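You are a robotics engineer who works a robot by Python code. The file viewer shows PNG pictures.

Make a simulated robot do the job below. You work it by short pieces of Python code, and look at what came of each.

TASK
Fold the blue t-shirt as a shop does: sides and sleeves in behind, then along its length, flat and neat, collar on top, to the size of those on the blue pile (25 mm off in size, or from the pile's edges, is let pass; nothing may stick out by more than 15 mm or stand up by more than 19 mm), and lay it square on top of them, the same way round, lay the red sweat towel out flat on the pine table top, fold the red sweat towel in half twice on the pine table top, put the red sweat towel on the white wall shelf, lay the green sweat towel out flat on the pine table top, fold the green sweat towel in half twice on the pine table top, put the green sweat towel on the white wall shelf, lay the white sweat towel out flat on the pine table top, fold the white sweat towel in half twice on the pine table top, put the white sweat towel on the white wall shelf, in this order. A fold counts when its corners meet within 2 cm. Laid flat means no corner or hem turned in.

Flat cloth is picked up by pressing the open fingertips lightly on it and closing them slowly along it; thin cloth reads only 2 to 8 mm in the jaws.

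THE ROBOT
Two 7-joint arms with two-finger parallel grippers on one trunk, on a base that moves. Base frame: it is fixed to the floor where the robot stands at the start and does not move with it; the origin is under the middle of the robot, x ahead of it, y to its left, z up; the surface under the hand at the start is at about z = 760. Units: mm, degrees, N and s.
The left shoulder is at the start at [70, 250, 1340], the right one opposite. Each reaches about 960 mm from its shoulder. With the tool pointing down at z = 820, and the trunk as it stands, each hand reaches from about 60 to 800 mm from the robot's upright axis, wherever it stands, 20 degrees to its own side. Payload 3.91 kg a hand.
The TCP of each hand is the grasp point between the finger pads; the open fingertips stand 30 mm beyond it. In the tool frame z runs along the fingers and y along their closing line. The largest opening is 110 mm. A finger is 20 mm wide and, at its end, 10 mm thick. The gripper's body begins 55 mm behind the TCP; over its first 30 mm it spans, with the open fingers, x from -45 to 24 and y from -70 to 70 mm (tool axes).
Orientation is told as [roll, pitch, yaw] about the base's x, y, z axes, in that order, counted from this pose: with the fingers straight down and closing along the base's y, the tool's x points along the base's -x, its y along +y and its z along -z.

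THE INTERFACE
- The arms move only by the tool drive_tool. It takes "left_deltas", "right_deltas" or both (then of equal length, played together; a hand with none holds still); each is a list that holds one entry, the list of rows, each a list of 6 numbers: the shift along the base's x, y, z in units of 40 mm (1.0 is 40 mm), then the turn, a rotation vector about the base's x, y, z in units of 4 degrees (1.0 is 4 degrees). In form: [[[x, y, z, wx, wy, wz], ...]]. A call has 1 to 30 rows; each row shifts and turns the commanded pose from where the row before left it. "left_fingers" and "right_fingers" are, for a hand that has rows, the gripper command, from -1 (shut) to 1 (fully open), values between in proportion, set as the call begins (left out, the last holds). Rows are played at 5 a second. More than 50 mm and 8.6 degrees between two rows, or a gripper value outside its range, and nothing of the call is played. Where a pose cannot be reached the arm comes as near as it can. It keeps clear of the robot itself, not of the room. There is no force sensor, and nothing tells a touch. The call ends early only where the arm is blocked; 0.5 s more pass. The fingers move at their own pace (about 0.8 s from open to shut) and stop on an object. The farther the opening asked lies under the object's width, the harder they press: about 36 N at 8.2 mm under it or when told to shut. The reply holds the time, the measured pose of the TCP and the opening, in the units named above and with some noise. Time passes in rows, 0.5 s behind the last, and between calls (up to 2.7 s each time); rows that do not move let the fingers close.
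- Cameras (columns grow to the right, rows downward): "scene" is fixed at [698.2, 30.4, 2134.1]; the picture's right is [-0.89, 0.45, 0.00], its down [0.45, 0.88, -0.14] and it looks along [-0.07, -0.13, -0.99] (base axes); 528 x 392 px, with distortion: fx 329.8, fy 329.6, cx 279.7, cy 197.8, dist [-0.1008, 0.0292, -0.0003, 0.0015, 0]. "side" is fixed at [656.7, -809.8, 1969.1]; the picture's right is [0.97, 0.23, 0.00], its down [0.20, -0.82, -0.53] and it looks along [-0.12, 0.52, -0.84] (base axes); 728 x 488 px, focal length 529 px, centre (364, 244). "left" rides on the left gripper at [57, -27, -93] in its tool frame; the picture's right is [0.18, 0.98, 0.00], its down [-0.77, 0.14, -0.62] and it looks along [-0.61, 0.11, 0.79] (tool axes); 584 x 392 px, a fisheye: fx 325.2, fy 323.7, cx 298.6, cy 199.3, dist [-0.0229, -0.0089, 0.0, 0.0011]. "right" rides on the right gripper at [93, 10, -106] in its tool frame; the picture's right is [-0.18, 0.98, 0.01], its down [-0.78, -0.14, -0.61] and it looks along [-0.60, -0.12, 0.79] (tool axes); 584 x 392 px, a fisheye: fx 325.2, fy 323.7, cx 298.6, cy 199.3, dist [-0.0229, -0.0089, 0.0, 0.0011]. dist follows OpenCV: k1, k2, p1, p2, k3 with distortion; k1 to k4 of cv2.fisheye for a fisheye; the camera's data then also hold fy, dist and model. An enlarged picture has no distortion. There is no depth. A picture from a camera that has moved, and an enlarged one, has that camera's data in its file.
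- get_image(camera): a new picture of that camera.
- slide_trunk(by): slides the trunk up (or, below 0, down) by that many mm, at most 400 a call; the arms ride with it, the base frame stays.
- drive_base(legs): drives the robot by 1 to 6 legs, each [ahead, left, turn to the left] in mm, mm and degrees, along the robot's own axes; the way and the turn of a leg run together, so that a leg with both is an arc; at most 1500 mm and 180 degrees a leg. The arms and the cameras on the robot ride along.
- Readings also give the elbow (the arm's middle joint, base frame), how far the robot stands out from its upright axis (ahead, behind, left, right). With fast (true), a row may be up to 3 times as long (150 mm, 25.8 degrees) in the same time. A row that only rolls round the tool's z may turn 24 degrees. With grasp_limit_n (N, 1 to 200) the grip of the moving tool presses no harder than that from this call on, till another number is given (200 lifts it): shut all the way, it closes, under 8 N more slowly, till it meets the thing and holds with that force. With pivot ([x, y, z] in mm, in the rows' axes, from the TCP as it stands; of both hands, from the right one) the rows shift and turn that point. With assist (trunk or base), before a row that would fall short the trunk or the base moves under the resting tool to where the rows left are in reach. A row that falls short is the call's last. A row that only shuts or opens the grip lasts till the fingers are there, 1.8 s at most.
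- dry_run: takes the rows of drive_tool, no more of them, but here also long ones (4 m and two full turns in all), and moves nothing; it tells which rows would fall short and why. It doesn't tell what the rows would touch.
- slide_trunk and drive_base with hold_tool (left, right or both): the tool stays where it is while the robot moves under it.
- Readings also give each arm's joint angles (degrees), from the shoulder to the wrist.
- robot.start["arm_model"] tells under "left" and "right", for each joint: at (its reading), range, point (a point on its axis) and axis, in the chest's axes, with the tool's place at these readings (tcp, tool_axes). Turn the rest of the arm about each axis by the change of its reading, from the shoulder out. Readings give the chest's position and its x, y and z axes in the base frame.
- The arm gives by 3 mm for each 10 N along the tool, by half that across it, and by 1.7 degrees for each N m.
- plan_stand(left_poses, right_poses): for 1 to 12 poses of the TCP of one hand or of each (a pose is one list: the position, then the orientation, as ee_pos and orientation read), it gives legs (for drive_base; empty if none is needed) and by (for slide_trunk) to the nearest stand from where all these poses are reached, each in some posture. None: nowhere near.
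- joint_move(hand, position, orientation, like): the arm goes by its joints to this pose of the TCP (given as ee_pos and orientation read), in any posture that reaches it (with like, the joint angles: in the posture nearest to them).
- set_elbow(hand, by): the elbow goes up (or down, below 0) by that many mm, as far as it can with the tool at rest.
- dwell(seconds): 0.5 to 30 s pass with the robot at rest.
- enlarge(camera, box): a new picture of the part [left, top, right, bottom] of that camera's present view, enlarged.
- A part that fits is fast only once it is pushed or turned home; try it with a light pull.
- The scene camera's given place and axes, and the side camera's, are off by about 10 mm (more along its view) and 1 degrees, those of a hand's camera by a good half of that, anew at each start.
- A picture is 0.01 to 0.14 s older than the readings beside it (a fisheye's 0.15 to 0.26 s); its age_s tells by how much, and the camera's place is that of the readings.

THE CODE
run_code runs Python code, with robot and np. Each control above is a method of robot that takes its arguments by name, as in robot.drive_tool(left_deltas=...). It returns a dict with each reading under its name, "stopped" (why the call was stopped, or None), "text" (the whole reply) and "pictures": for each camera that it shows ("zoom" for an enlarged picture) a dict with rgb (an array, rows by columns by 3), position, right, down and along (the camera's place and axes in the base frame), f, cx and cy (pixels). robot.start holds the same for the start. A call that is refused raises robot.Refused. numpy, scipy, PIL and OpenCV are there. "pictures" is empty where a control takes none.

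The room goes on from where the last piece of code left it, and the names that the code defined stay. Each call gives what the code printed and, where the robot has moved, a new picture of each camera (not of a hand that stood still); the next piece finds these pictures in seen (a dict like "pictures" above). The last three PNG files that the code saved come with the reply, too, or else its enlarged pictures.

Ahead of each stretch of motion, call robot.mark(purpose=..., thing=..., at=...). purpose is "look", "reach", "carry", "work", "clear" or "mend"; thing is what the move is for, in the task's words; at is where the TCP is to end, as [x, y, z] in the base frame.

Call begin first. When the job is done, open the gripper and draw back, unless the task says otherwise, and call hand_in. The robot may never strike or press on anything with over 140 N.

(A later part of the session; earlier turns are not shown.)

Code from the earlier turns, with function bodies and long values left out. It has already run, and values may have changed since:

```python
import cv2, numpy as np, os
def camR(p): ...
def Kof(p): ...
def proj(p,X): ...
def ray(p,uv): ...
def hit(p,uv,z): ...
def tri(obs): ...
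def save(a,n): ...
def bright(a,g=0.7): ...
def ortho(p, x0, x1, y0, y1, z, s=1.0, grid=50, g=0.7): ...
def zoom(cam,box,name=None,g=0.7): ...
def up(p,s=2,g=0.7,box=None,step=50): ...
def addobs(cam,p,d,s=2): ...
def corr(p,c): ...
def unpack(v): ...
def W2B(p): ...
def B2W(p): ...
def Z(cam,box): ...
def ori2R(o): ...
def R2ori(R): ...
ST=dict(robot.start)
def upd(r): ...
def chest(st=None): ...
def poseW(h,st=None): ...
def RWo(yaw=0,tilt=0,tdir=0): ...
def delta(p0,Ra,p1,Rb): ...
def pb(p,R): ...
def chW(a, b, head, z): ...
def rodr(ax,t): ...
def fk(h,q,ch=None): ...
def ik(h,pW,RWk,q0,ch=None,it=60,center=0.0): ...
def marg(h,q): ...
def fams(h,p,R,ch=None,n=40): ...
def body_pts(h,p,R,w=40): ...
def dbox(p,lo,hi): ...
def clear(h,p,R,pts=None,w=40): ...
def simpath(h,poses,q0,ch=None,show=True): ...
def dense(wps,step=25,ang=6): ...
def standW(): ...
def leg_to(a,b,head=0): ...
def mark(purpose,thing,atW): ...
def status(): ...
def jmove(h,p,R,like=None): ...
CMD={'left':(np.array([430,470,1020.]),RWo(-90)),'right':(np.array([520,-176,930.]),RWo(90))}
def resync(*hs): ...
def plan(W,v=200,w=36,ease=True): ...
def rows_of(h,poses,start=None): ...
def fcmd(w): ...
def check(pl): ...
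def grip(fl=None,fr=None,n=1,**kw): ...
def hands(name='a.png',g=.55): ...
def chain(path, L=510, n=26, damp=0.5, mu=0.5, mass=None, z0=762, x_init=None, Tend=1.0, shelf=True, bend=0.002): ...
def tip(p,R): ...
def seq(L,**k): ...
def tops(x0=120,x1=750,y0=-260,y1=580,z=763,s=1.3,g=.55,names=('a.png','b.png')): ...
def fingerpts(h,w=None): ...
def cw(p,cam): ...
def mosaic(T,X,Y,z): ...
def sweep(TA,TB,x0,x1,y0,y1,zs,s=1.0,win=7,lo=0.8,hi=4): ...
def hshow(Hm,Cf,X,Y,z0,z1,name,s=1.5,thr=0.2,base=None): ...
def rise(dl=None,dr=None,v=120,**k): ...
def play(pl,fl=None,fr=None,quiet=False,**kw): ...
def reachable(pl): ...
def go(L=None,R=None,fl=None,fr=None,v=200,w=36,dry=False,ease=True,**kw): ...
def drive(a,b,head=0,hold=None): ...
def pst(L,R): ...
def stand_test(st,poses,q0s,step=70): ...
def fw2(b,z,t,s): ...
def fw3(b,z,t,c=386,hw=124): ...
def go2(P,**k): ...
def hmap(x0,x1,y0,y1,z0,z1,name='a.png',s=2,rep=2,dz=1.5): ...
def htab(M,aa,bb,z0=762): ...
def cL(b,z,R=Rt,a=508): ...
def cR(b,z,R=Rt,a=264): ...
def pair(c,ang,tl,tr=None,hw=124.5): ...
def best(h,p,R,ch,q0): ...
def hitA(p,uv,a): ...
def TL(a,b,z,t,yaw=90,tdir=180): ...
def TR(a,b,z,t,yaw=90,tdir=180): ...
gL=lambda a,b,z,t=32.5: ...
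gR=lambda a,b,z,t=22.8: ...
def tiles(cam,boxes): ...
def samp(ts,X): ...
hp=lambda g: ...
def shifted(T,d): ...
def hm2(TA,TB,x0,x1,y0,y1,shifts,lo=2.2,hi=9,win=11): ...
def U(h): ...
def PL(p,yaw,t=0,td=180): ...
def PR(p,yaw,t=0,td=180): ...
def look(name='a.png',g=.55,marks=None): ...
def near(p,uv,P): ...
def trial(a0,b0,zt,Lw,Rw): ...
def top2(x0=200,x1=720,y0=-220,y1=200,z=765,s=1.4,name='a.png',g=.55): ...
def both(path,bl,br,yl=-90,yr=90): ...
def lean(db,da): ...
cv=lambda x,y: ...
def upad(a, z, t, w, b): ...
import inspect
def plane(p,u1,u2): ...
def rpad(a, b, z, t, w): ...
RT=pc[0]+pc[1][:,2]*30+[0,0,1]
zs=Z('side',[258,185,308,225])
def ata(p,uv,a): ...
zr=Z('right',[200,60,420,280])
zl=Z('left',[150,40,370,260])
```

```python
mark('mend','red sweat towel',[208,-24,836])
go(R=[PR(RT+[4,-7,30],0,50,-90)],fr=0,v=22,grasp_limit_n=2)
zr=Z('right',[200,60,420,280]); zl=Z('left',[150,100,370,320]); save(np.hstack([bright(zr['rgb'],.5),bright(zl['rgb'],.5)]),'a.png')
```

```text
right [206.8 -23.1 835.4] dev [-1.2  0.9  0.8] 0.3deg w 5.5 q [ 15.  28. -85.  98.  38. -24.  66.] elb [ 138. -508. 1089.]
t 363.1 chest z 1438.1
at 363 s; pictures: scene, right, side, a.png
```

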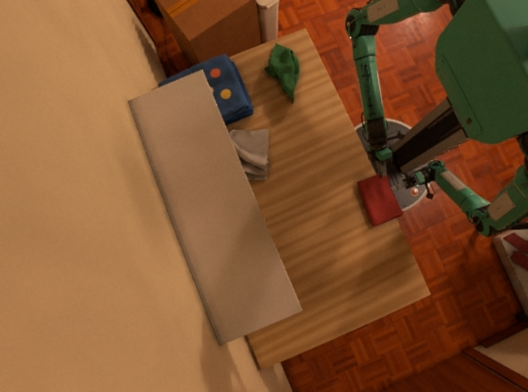

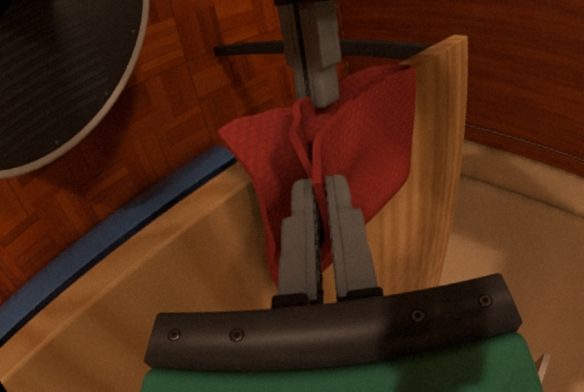

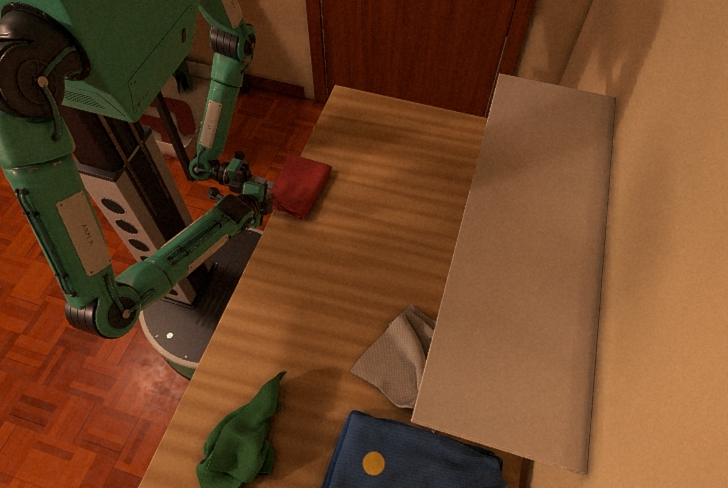

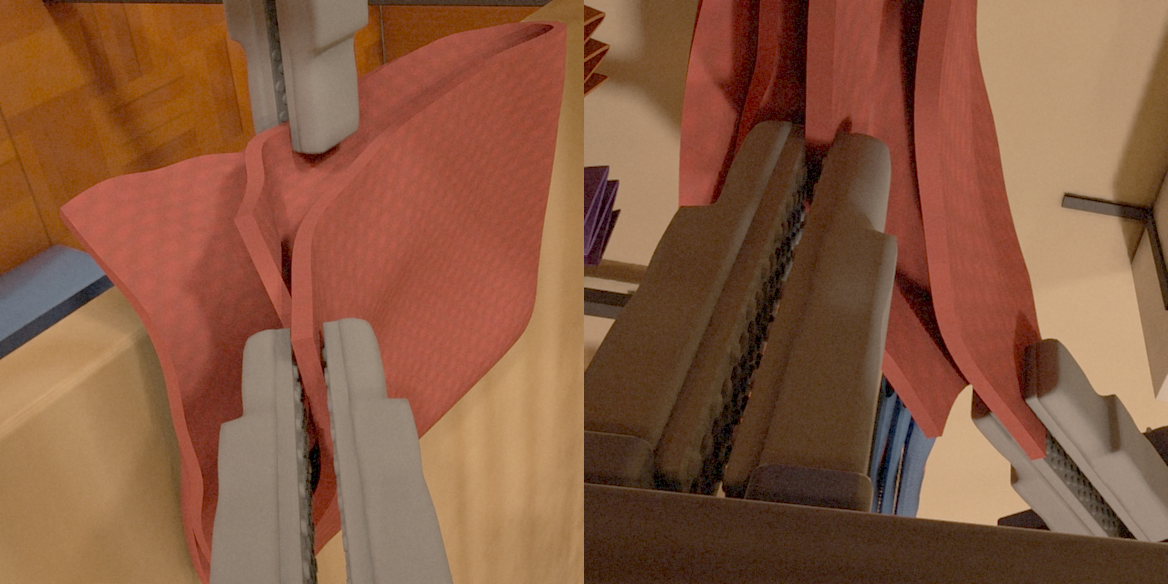

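```python
go(R=[PR(RT+[6,-12,37],0,50,-90)],fr=0,v=15,grasp_limit_n=2)
zr=Z('right',[200,60,420,280]); zl=Z('left',[150,100,370,320]); save(np.hstack([bright(zr['rgb'],.5),bright(zl['rgb'],.5)]),'a.png')
```

```text
right [209.2 -29.6 842.2] dev [-0.8 -0.5  0.6] 0.3deg w 3.6 q [ 16.  29. -85. 100.  38. -25.  66.] elb [ 139. -516. 1093.]
t 364.7 chest z 1438.2
at 365 s; pictures: scene, right, side, a.png
```

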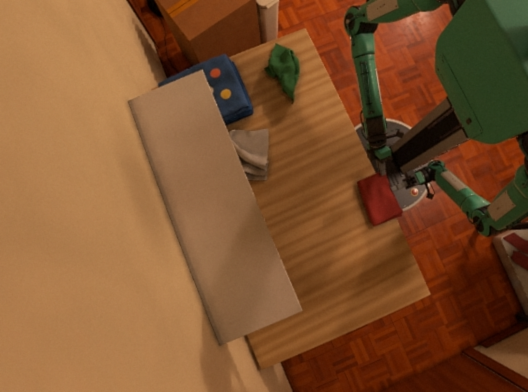

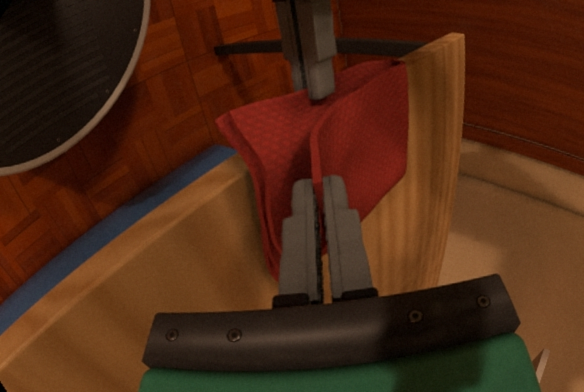

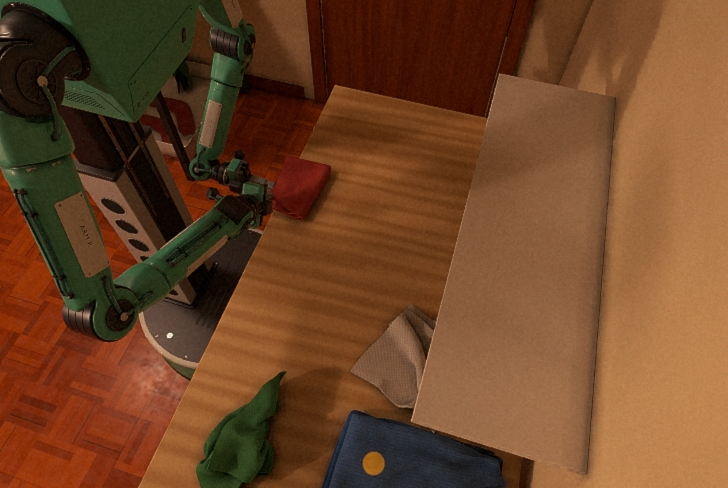

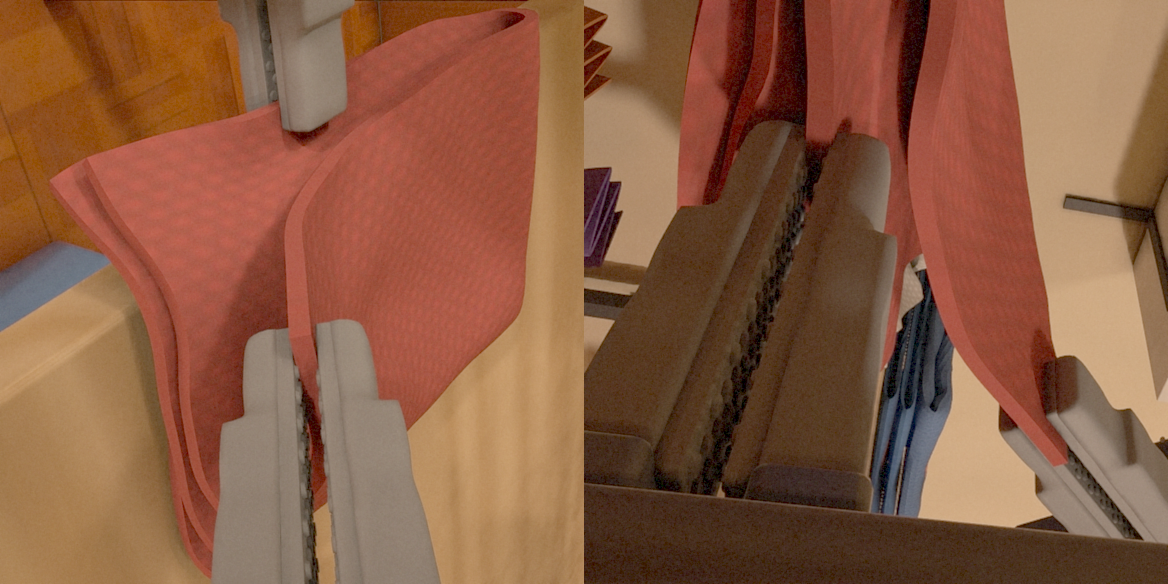

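```python
mark('mend','red sweat towel',[184,-6,808])
go(R=[PR(RT+[-2,0,12],0,50,-90),PR(RT+[-10,6,4],0,50,-90),PR(RT+[-20,11,2],0,50,-90)],fr=0,v=[45,25,15],grasp_limit_n=20)
zr=Z('right',[170,60,420,310]); zl=Z('left',[130,60,370,300]); save(np.hstack([bright(zr['rgb'],.5),bright(zl['rgb'],.5)]),'a.png')
a_,b_=top2(120,400,-80,240,z=770,s=2.2,name='c.png')
zs=Z('side',[258,170,338,230]); save(bright(zs['rgb'],.5),'b.png')
```

```text
right [183.   -5.8 807.4] dev [-1.   0.2  0.8] 0.2deg w 2.8 q [ 12.  24. -85.  93.  36. -22.  64.] elb [ 118. -486. 1074.]
t 367.4 chest z 1438.2
at 368 s; pictures: scene, right, side, a.png, c.png, b.png
```

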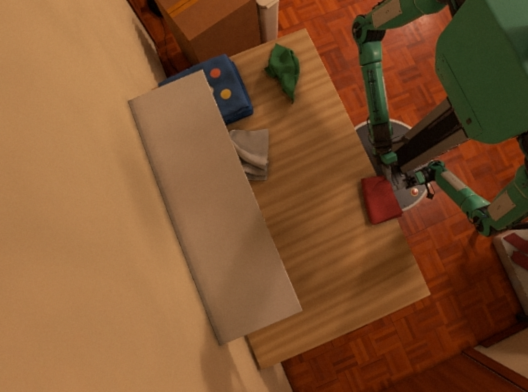

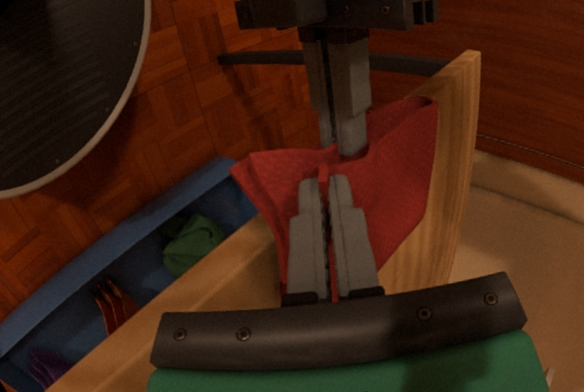

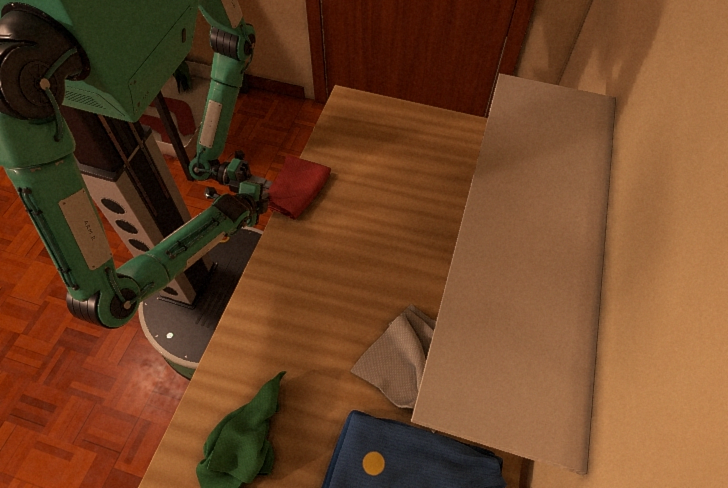

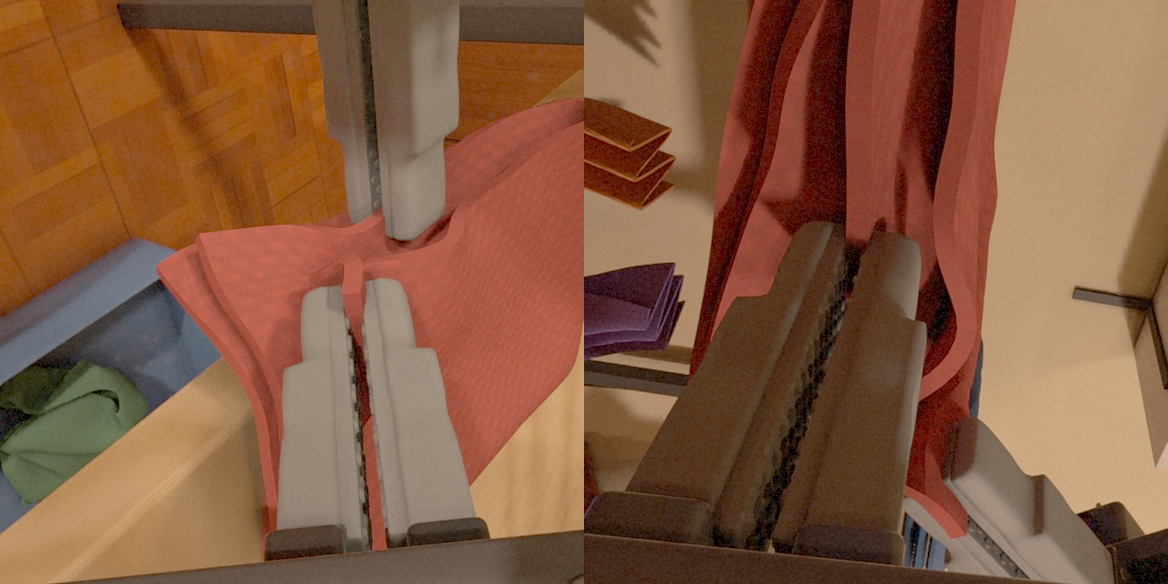

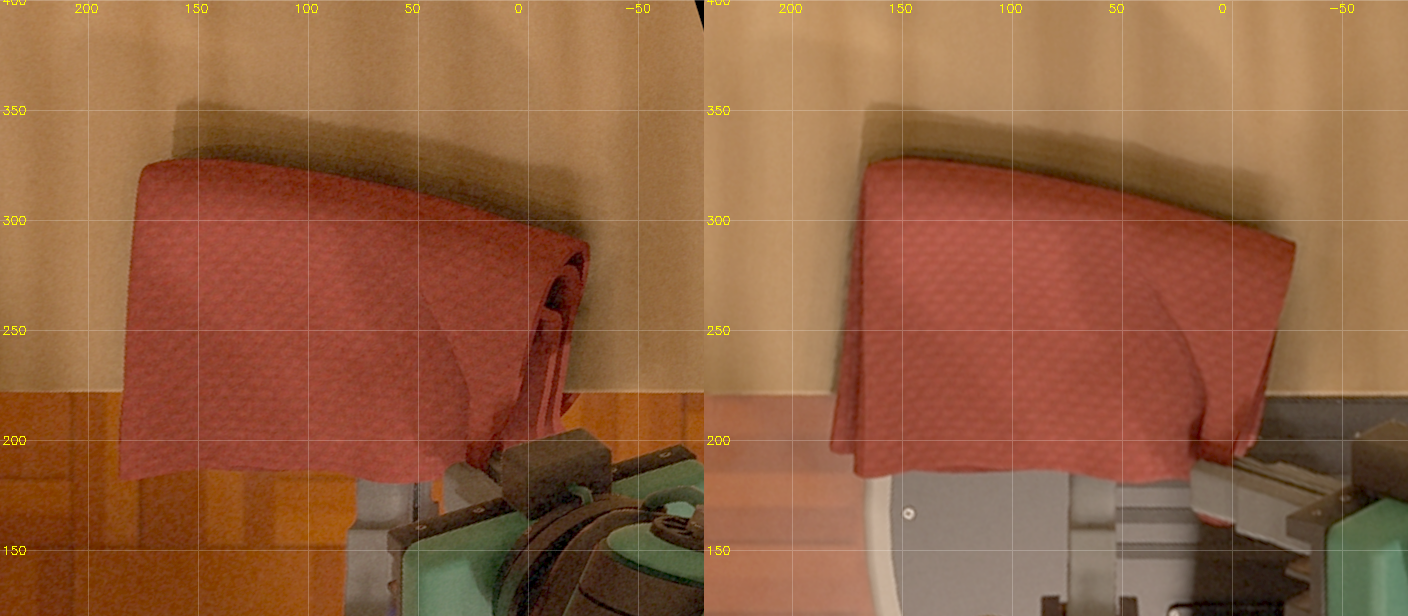

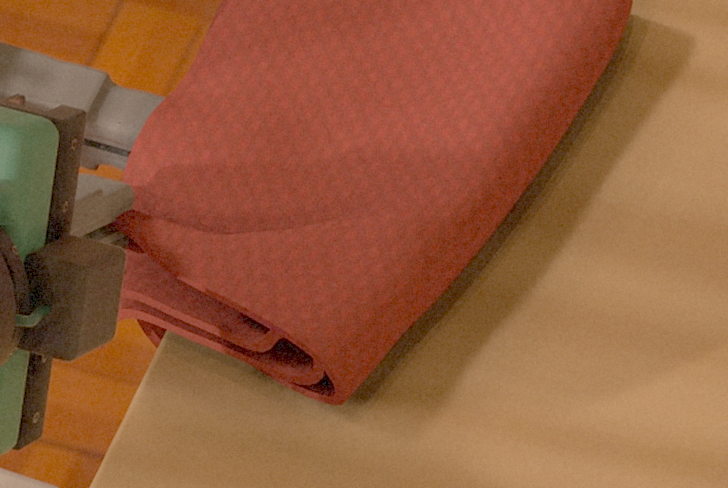

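```python
Lw=[PL([150,70,765],-90,88),PL([160,130,880],-90,55,170),PL([300,130,960],-90,40,120),PL([400,60,985],-90,65,90)]
Rw=[PR(RT+[-15,6,14],0,48,-90),PR([250,-20,930],20,25,-90),PR([350,-110,1110],65,8,-90),PR([400,-160,1240],90,0,-90)]
pl=go(L=Lw,R=Rw,dry=True,v=[70,200,220,200],w=40)
simpath('left',pl['left'],ST['left_joint angles']); simpath('right',pl['right'],ST['right_joint angles'])
print(min(np.linalg.norm(a[0]-b[0]) for a,b in zip(pl['left'],pl['right'])))
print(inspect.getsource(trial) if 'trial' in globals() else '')
```

```text
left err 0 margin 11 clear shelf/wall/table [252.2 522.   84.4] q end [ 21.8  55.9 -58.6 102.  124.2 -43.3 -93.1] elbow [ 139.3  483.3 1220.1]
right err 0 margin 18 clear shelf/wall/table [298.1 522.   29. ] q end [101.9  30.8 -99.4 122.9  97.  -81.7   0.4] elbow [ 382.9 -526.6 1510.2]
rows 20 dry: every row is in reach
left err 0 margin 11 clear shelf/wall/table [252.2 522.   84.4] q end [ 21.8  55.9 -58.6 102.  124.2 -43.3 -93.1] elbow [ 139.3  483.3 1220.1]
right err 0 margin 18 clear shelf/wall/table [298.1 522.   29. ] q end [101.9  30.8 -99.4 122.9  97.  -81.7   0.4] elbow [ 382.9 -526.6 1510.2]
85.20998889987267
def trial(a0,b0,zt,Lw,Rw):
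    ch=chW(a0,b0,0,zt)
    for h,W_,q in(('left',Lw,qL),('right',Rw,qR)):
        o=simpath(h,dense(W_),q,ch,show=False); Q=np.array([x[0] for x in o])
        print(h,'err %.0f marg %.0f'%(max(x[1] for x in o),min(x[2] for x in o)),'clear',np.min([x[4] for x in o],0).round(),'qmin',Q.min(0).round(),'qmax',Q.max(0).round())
at 368 s; pictures: scene, side
```

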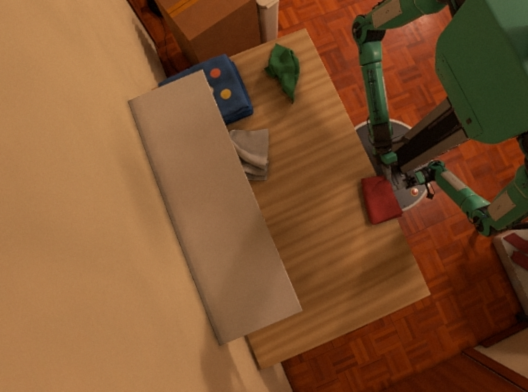

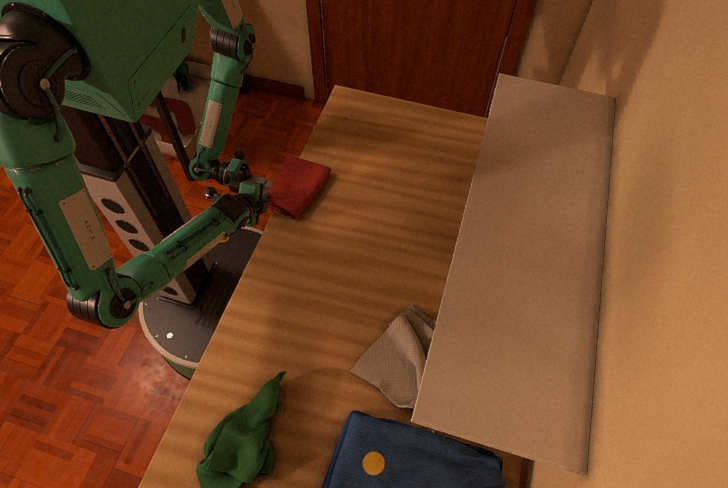

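```python
mark('mend','red sweat towel',[400,-160,1270])
grip(22,None,n=1)
Lw[-1]=PL([400,60,985],-90,58,90)
go(L=Lw,R=Rw,fr=0,v=[70,200,220,200],w=40,grasp_limit_n=30)
r=upd(robot.dwell(seconds=1.0))
zs=Z('side',[200,60,480,340]); zc=Z('scene',[250,60,430,240]); Lp=cw(robot.get_image(camera='left')['pictures']['left'],'left')
save(bright(zs['rgb'],.6),'a.png'); save(bright(zc['rgb'],.6),'b.png'); save(bright(Lp['rgb'],.6),'c.png')
```

```text
left [167.   61.6 764.7] dev [-0.  -0.4  1. ] 0.2deg w 21.7 q [ -3.  22. -95.  63. -88. -96.  49.] elb [  21.  290. 1060.]
t 368.3 chest z 1438.2
left [ 399.4   85.5 1005.4] dev [-0.6  0.1  0.8] 0.2deg w 21.7 q [  88.   48. -146.  107.   28.   24.   24.] elb [ 318.  448. 1409.]
right [ 399.2 -159.7 1269. ] dev [-0.8  0.3  0. ] 0.3deg w 2.6 q [  83.   30.  -78.  124.   89. -100.    2.] elb [ 393. -526. 1397.]
t 374.1 chest z 1436.8
at 376 s; pictures: scene, right, left, side, a.png, b.png, c.png
```

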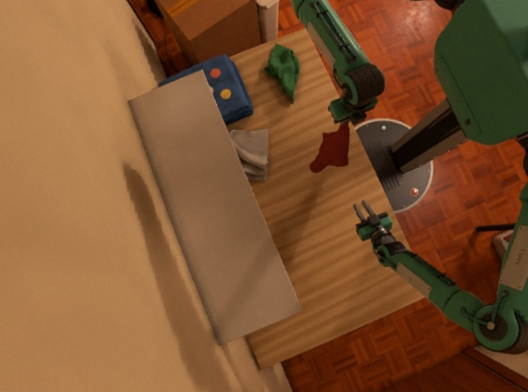

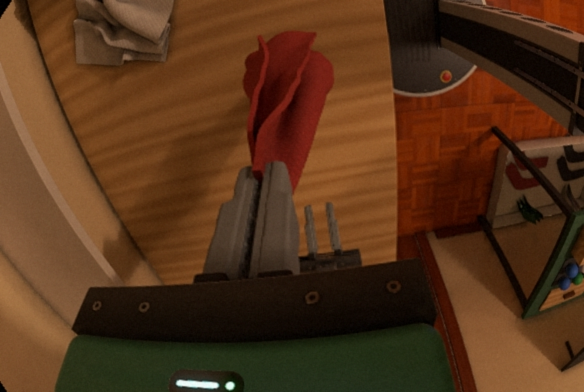

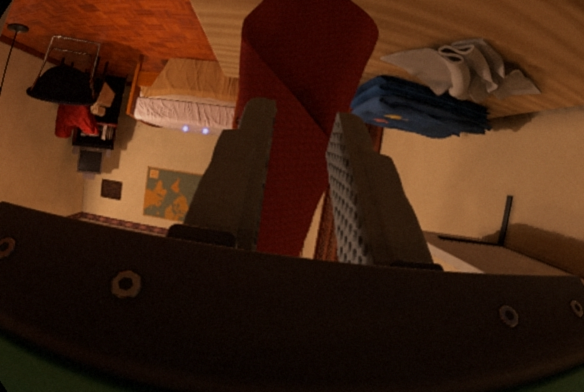

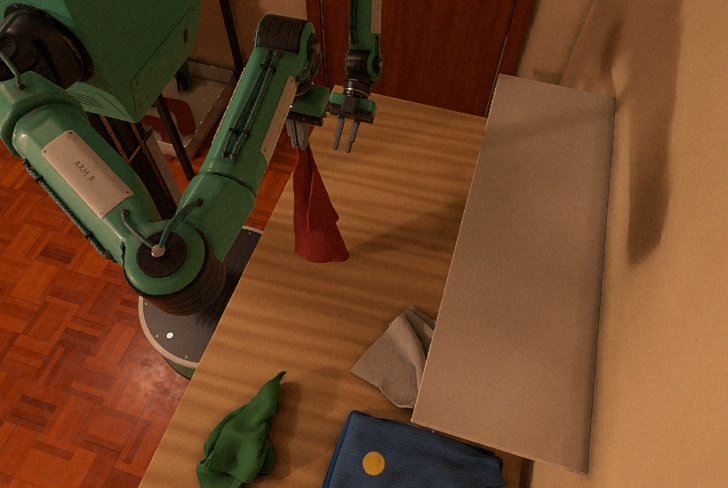

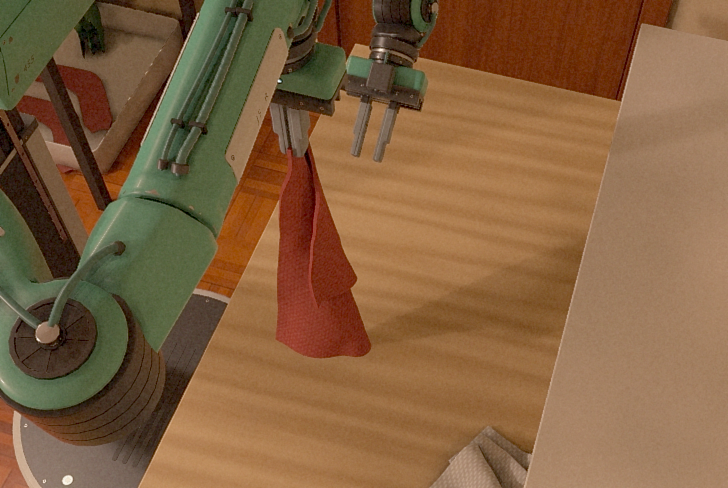

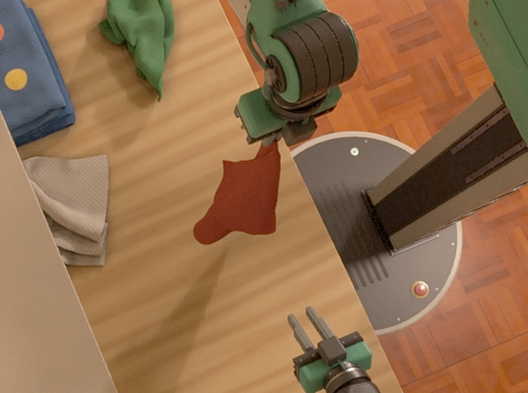

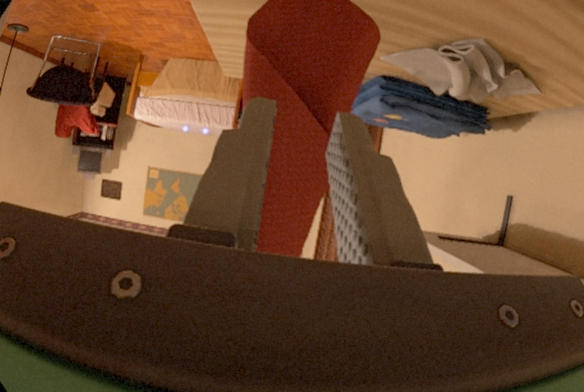

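```python
zs=Z('side',[275,140,385,275]); zr=Z('right',[200,10,380,190]); zc=Z('scene',[300,110,370,180])
save(bright(zs['rgb'],.5),'a.png'); save(bright(zr['rgb'],.5),'b.png'); save(bright(zc['rgb'],.5),'c.png')
```

```text
at 379 s; pictures: a.png, b.png, c.png
```

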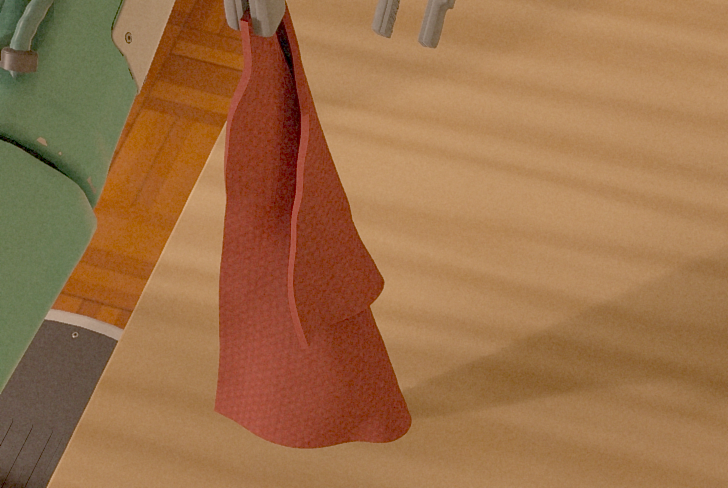

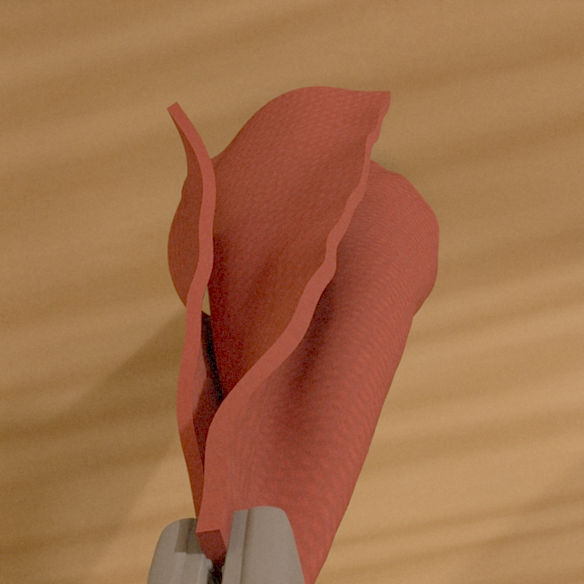

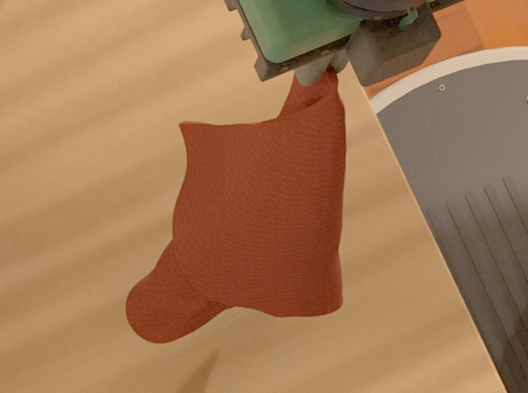

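```python
print('Cs',tri([(zs,(306,348)),(zr,(173,106)),(zc,(181,123))]), tri([(zs,(306,348)),(zc,(181,123))]))
print('Cl',tri([(zs,(216,409)),(zr,(385,92))]))
print('bulge',tri([(zs,(382,290)),(zc,(173,228))]))
print('edge bend',tri([(zs,(291,290)),(zr,(207,180))]),tri([(zs,(295,220)),(zr,(204,265))]))
```

```text
Cs (array([ 428.7, -212.2, 1026.1]), [array([-6.4, -3.3]), array([-8.2, -9.2]), array([-1.2,  6.1])]) (array([ 430.4, -214.5, 1028.7]), [array([-5.3, -1.9]), array([-4.7,  2.6])])
Cl (array([ 344.2, -177.1,  857.6]), [array([ 3.5, -1.2]), array([ 3.4, -4.1])])
bulge (array([ 458.8, -156.5, 1019.2]), [array([-2.7, -0.9]), array([-2.5,  1.3])])
edge bend (array([ 417.3, -188. , 1045.1]), [array([ 1.8, -1.1]), array([ 1.7, -3.4])]) (array([ 417.6, -172.5, 1093.2]), [array([ 0.7, -0.6]), array([ 0.7, -1.6])])
at 379 s; pictures: none, as the robot has not moved
```

```python
print([j['range'] for j in robot.start['arm_model']['right']['joints']] if 'joints' in robot.start['arm_model']['right'] else robot.start['arm_model']['right'].keys())
Rw=[PR([400,-160,1240],160,0),PR([400,-160,1240],230,0)]
Lw=[PL([412,30,1010],-96,62,84),PL([425,-25,1045],-100,65,80)]
pl=go(L=Lw,R=Rw,dry=True,v=120,w=60)
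simpath('left',pl['left']+[PL([410,-120,1025],-100,65,80)],ST['left_joint angles']); simpath('right',pl['right'],ST['right_joint angles']);
```

```text
dict_keys(['at', 'range', 'point', 'axis', 'slides', 'tcp', 'tool_axes'])
left err 0 margin 14 clear shelf/wall/table [206.3 475.8 221.2] q end [ 47.5  49.7 -80.3 103.1 -52.3  42.1  93.9] elbow [ 248.   454.4 1253. ]
right err 0 margin 20 clear shelf/wall/table [315.  473.5 529. ] q end [ 101.7   31.1  -98.7  123.5   97.   -82.2 -139. ] elbow [ 386.4 -527.2 1506.7]
rows 18 dry: every row is in reach
left err 0 margin 14 clear shelf/wall/table [206.3 475.8 221.2] q end [ 48.9  38.8 -85.9 101.7 -60.8  33.1 102.9] elbow [ 289.   396.8 1223.4]
right err 0 margin 20 clear shelf/wall/table [315.  473.5 529. ] q end [ 101.7   31.1  -98.7  123.5   97.   -82.2 -139. ] elbow [ 386.4 -527.2 1506.7]
at 381 s; pictures: scene, side
```

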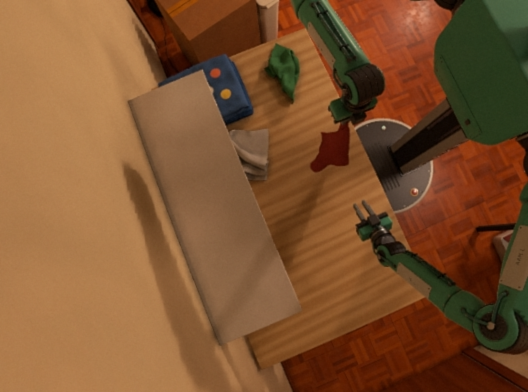

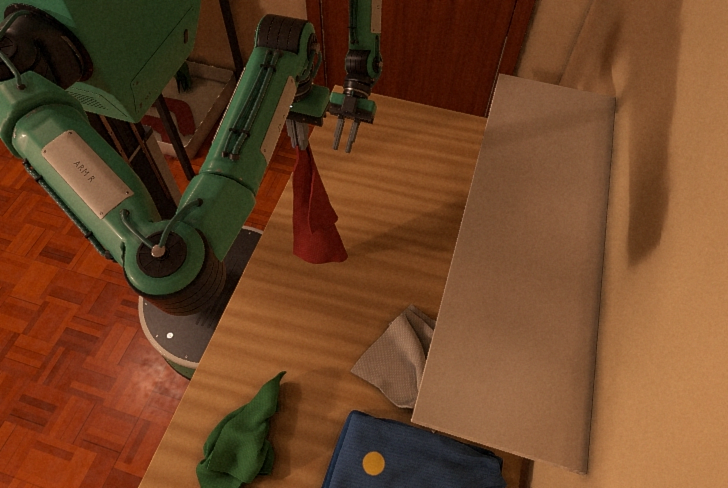

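```python
print(robot.start['arm_model']['left']['range'],robot.start['arm_model']['right']['range'])
L2=Lw+[PL([410,-120,1025],-100,65,80),PL([405,-20,1100],-95,35,85),PL([400,60,1190],-90,0)]
pl2=go(L=L2,dry=True,v=200,w=40)
o=simpath('left',pl2['left'],ST['left_joint angles']); print(np.round([x[0] for x in o]))
```

```text
[[-66.0, 170.0], [-23.0, 147.0], [-147.0, 147.0], [2.0, 144.0], [-164.0, 164.0], [-115.0, 115.0], [-172.0, 172.0]] [[-66.0, 170.0], [-23.0, 147.0], [-147.0, 147.0], [2.0, 144.0], [-164.0, 164.0], [-115.0, 115.0], [-172.0, 172.0]]
left err 1 margin 1 clear shelf/wall/table [208.  477.5 228.3] q end [  59.9   38.8  -60.4  128.3 -103.1  111.5  171. ] elbow [ 328.   398.9 1282.5]
rows 15 dry: every row is in reach
left err 1 margin 1 clear shelf/wall/table [208.  477.5 228.3] q end [  59.9   38.8  -60.4  128.3 -103.1  111.5  171. ] elbow [ 328.   398.9 1282.5]
[[  80.   51. -132.  105.    1.   25.   47.]
 [  75.   51. -121.  104.  -13.   30.   62.]
 [  71.   49. -112.  104.  -22.   32.   71.]
 [  67.   45. -107.  103.  -29.   30.   78.]
 [  64.   40. -105.  102.  -35.   26.   84.]
 [  63.   38. -105.  102.  -40.   24.   90.]
 [  73.   38. -114.  107.  -51.   19.  106.]
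 [  85.   39. -122.  113.  -64.   17.  125.]
 [  91.   42. -123.  119.  -81.   24.  145.]
 [  87.   47. -112.  123.  -91.   39.  155.]
 [  83.   49. -102.  125.  -95.   54.  161.]
 [  82.   49.  -96.  127.  -96.   66.  165.]
 [  84.   47.  -93.  128.  -96.   76.  169.]
 [  68.   43.  -71.  128. -100.   99.  171.]
 [  60.   39.  -60.  128. -103.  111.  171.]]
at 381 s; pictures: scene, side
```

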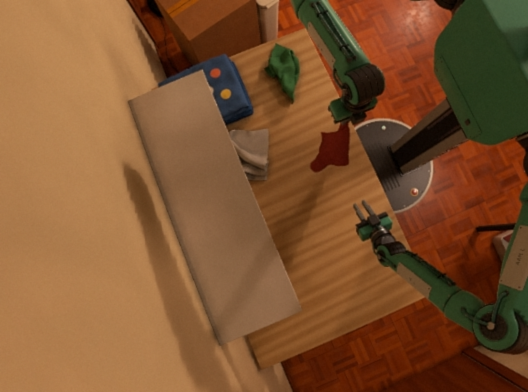

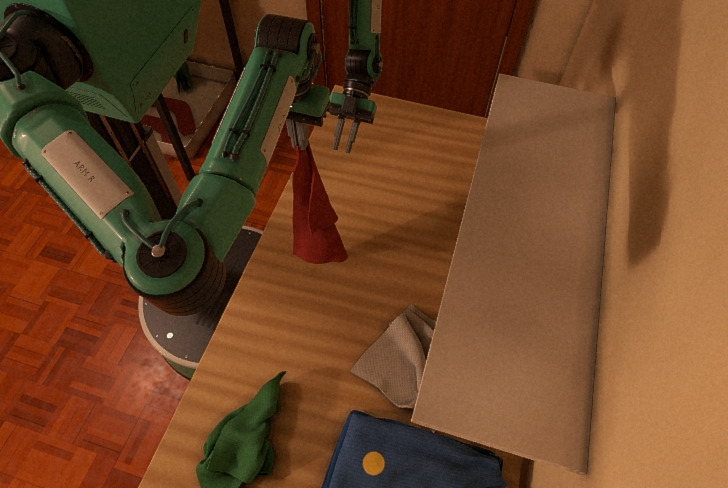

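```python
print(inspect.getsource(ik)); 
pre=PL([425,-15,1055],-100,62,80)
q,e,pts=ik('left',pre[0],pre[1],np.array([48,45,-80,103,125,-40,-85.]),None,it=60,center=6); print(q,e)
o=simpath('left',dense([pre,PL([410,-120,1025],-100,62,80),PL([405,-20,1100],-95,35,85),PL([400,60,1190],-90,0)]),q); print(np.round([x[0] for x in o])[::3])
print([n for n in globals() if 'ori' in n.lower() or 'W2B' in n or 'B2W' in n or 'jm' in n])
```

```text
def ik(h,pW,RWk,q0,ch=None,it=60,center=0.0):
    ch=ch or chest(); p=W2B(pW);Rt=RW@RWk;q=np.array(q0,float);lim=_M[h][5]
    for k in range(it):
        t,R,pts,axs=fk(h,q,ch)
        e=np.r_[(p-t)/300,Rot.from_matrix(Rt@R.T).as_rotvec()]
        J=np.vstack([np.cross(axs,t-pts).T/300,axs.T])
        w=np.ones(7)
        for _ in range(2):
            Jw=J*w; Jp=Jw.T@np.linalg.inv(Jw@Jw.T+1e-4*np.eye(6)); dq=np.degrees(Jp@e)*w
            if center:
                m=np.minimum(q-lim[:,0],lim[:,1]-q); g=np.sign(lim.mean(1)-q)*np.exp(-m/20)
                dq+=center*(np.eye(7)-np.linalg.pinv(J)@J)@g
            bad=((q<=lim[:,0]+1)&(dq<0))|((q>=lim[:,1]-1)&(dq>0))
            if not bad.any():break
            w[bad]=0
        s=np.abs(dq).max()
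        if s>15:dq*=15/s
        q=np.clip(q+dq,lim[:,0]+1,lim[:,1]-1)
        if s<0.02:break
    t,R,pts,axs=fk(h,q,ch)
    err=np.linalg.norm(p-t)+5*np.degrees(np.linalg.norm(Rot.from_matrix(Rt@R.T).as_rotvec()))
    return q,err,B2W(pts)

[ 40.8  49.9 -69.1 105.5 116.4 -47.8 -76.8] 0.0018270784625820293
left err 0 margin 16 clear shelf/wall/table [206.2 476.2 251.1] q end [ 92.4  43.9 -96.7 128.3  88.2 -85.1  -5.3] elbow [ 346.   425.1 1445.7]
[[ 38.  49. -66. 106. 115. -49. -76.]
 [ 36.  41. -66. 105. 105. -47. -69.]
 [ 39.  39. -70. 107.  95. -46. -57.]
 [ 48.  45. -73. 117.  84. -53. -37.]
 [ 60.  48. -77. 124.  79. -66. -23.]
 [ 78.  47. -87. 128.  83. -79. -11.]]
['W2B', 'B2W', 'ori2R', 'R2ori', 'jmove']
at 381 s; pictures: none, as the robot has not moved
```

```python
mark('mend','red sweat towel',[428,12,1073])
```

```text
at 381 s; pictures: none, as the robot has not moved
```

```python
pre=PL([428,0,1058],-100,62,80)
r=jmove('left',pre[0],pre[1],like=[41,50,-69,105,116,-48,-77]); resync('left'); print(r['stopped'])
pl=plan({'right':Rw},120,60); pl['left']=[CMD['left']]*len(pl['right'])
play(pl,fl=56)
r=upd(robot.dwell(seconds=1.5))
zs=Z('side',[260,130,380,275]); zc=Z('scene',[300,110,390,200]); Lp=cw(robot.get_image(camera='left')['pictures']['left'],'left')
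save(bright(zs['rgb'],.5),'a.png'); save(bright(zc['rgb'],.5),'b.png'); save(bright(Lp['rgb'],.5),'c.png')
```

```text
None
right [ 399.2 -159.8 1269.4] dev [-0.8  0.2  0.4] 0.6deg w 2.6 q [  83.   30.  -79.  124.   89. -100. -138.] elb [ 393. -526. 1398.]
left [ 433.    26.1 1075.9] dev [ 0.6 -0.4  0.1] 0.1deg w 55.7 q [ 38.  51. -66. 106. 117. -50. -78.] elb [ 213.  461. 1237.]
t 387.4 chest z 1438.0
at 389 s; pictures: scene, right, left, side, a.png, b.png, c.png
```

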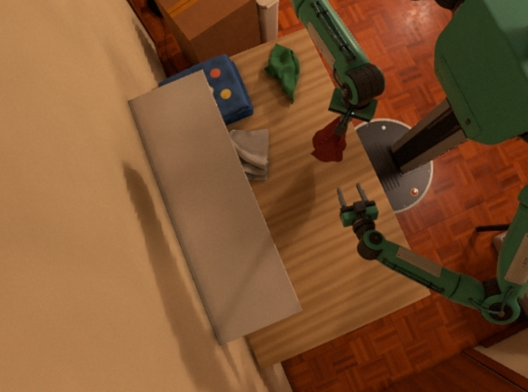

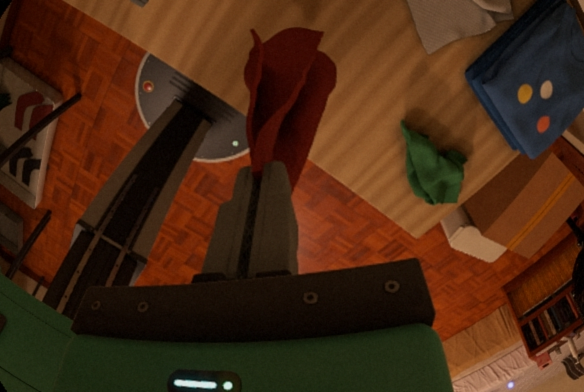

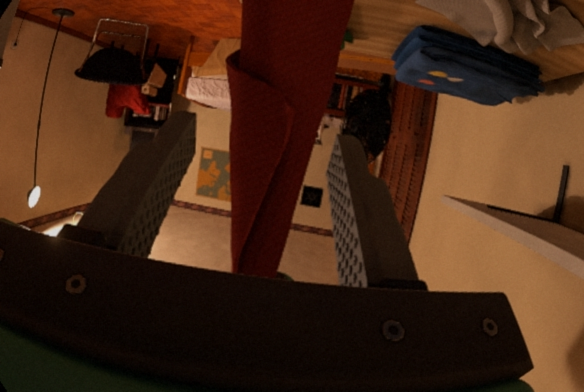

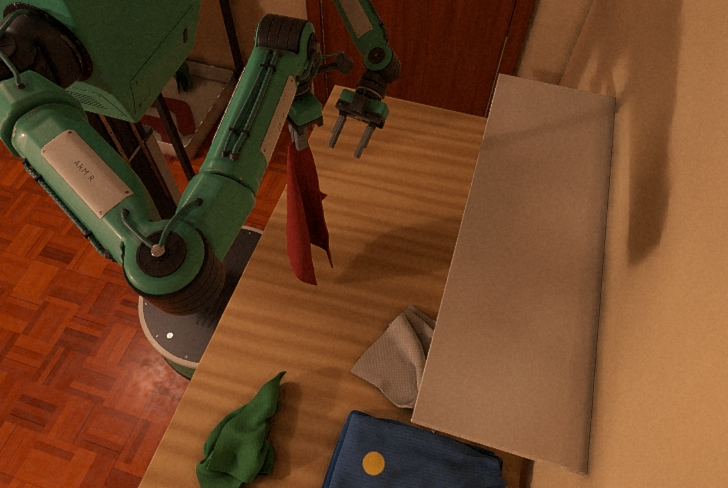

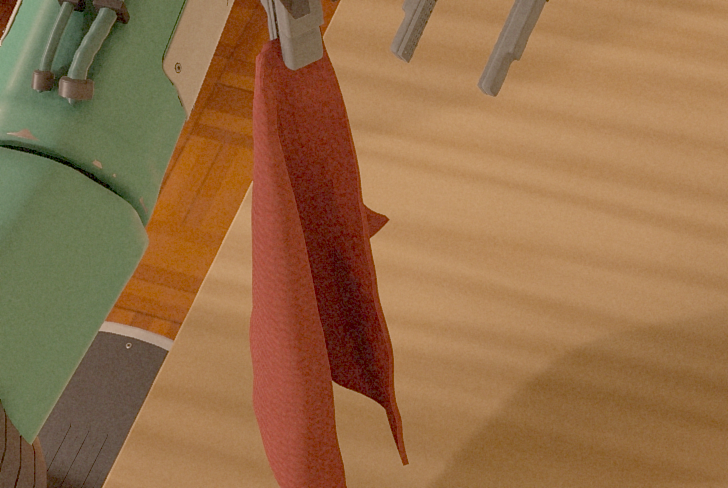

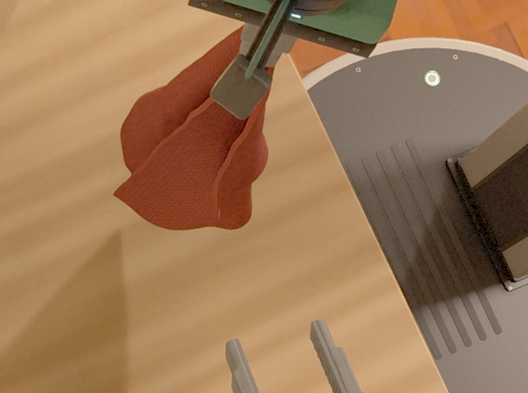

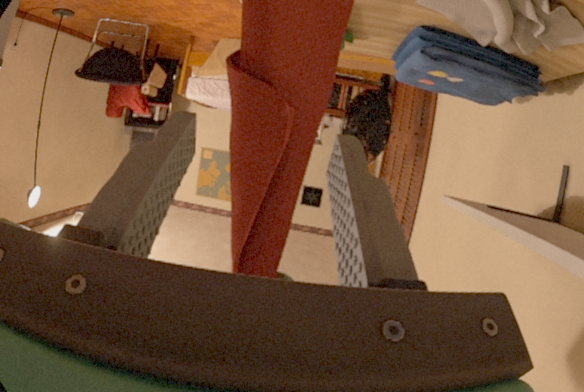

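```python
zs=Z('side',[290,165,350,225]); zc=Z('scene',[315,135,355,175]); zl=Z('left',[210,30,350,200]); zr=Z('right',[220,10,340,130])
save(np.hstack([bright(zl['rgb'],.45),bright(zr['rgb'],.45)]),'a.png'); save(bright(zs['rgb'],.5),'b.png'); save(bright(zc['rgb'],.5),'c.png')
```

```text
at 389 s; pictures: a.png, b.png, c.png
```

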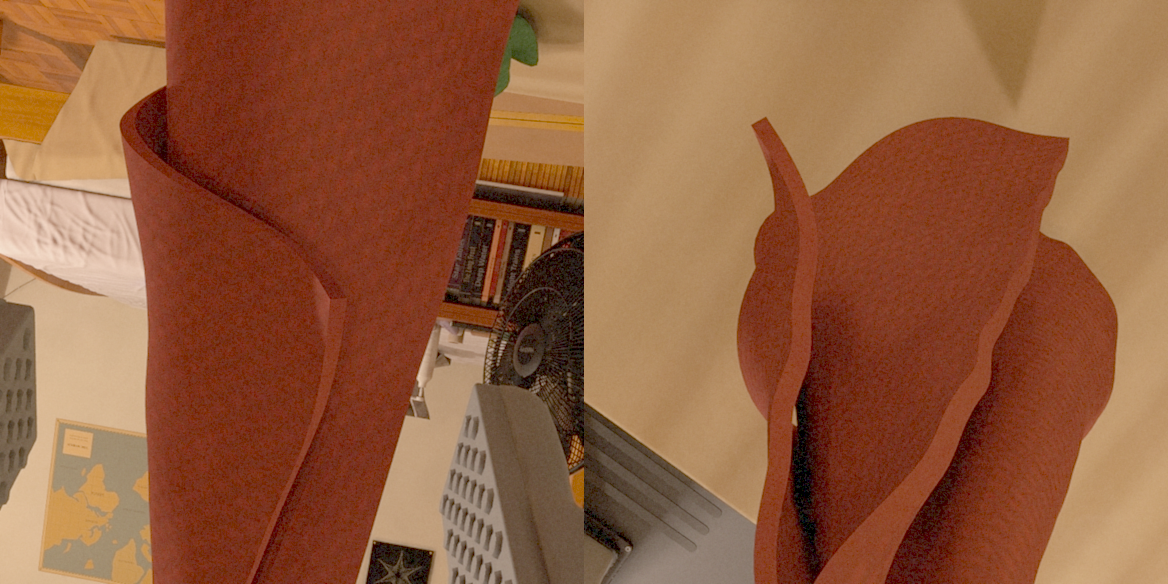

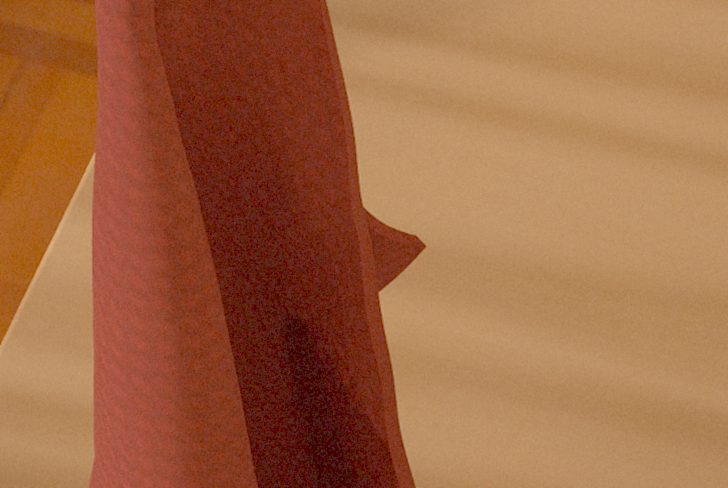

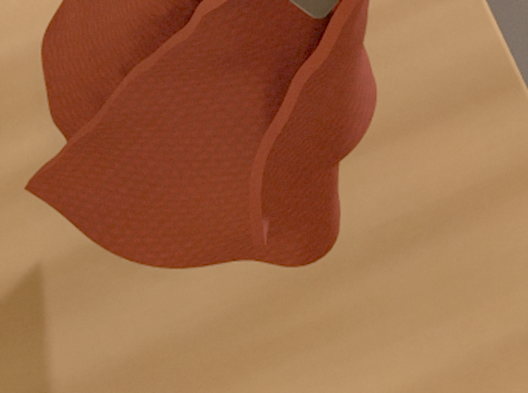

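```python
C_,e=tri([(zl,(337,298)),(zs,(422,241)),(zc,(260,243)),(zr,(176,121))]); print(C_,e)
print(tri([(zl,(337,298)),(zs,(422,241))]),tri([(zl,(337,298)),(zr,(176,121))]))
def epi(p1,u1,p2,curve):
    best=None
    cur=np.array(curve,float); pts=np.vstack([np.linspace(cur[i],cur[i+1],20) for i in range(len(cur)-1)])
    for u in pts:
        X,e=tri([(p1,u1),(p2,u)]); d=np.linalg.norm(proj(p1,X)-u1)
        if best is None or d<best[0]: best=(d,X)
    return best[1],round(best[0],1)
print('short',epi(zs,(367,210),zl,[(337,298),(330,370),(310,440),(250,580)]))
print('long',epi(zs,(380,290),zl,[(337,298),(300,252),(250,215),(160,165),(125,125)]))
```

```text
[ 421.3 -104.  1030.9] [array([-18.9,  -0.1]), array([-12.1,  -2.6]), array([ 3.4, -4.3]), array([ 19. , -38.2])]
(array([ 425.2, -103.8, 1030.4]), [array([-2.3,  0.5]), array([1.8, 1. ])]) (array([ 418.8, -105.7, 1031.3]), [array([-29. ,   1.2]), array([ 18.3, -23.5])])
short (array([ 419.8, -126.5, 1070.4]), np.float64(0.8))
long (array([ 416.8, -117.1, 1022.4]), np.float64(0.2))
at 389 s; pictures: none, as the robot has not moved
```

```python
mark('mend','red sweat towel',[425,-103,1050])
G=np.array([416,-128,1033.]); ax=RWo(-110,62,70)[:,2]; print(ax)
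go(L=[PL(G-ax*55,-110,62,70),PL(G,-110,62,70)],fl=42,v=[150,80])
zl=Z('left',[180,40,400,260]); zr=Z('right',[200,0,360,160]); save(np.hstack([bright(zl['rgb'],.45),bright(zr['rgb'],.45)]),'a.png')
```

```text
[-0.3 -0.8 -0.5]
left [ 425.3 -104.1 1050.5] dev [ 0.2 -1.  -0.3] 0.3deg w 42.1 q [ 43.  33. -72.  97. 110. -53. -74.] elb [ 281.  363. 1190.]
t 391.2 chest z 1438.6
at 392 s; pictures: scene, left, side, a.png
```

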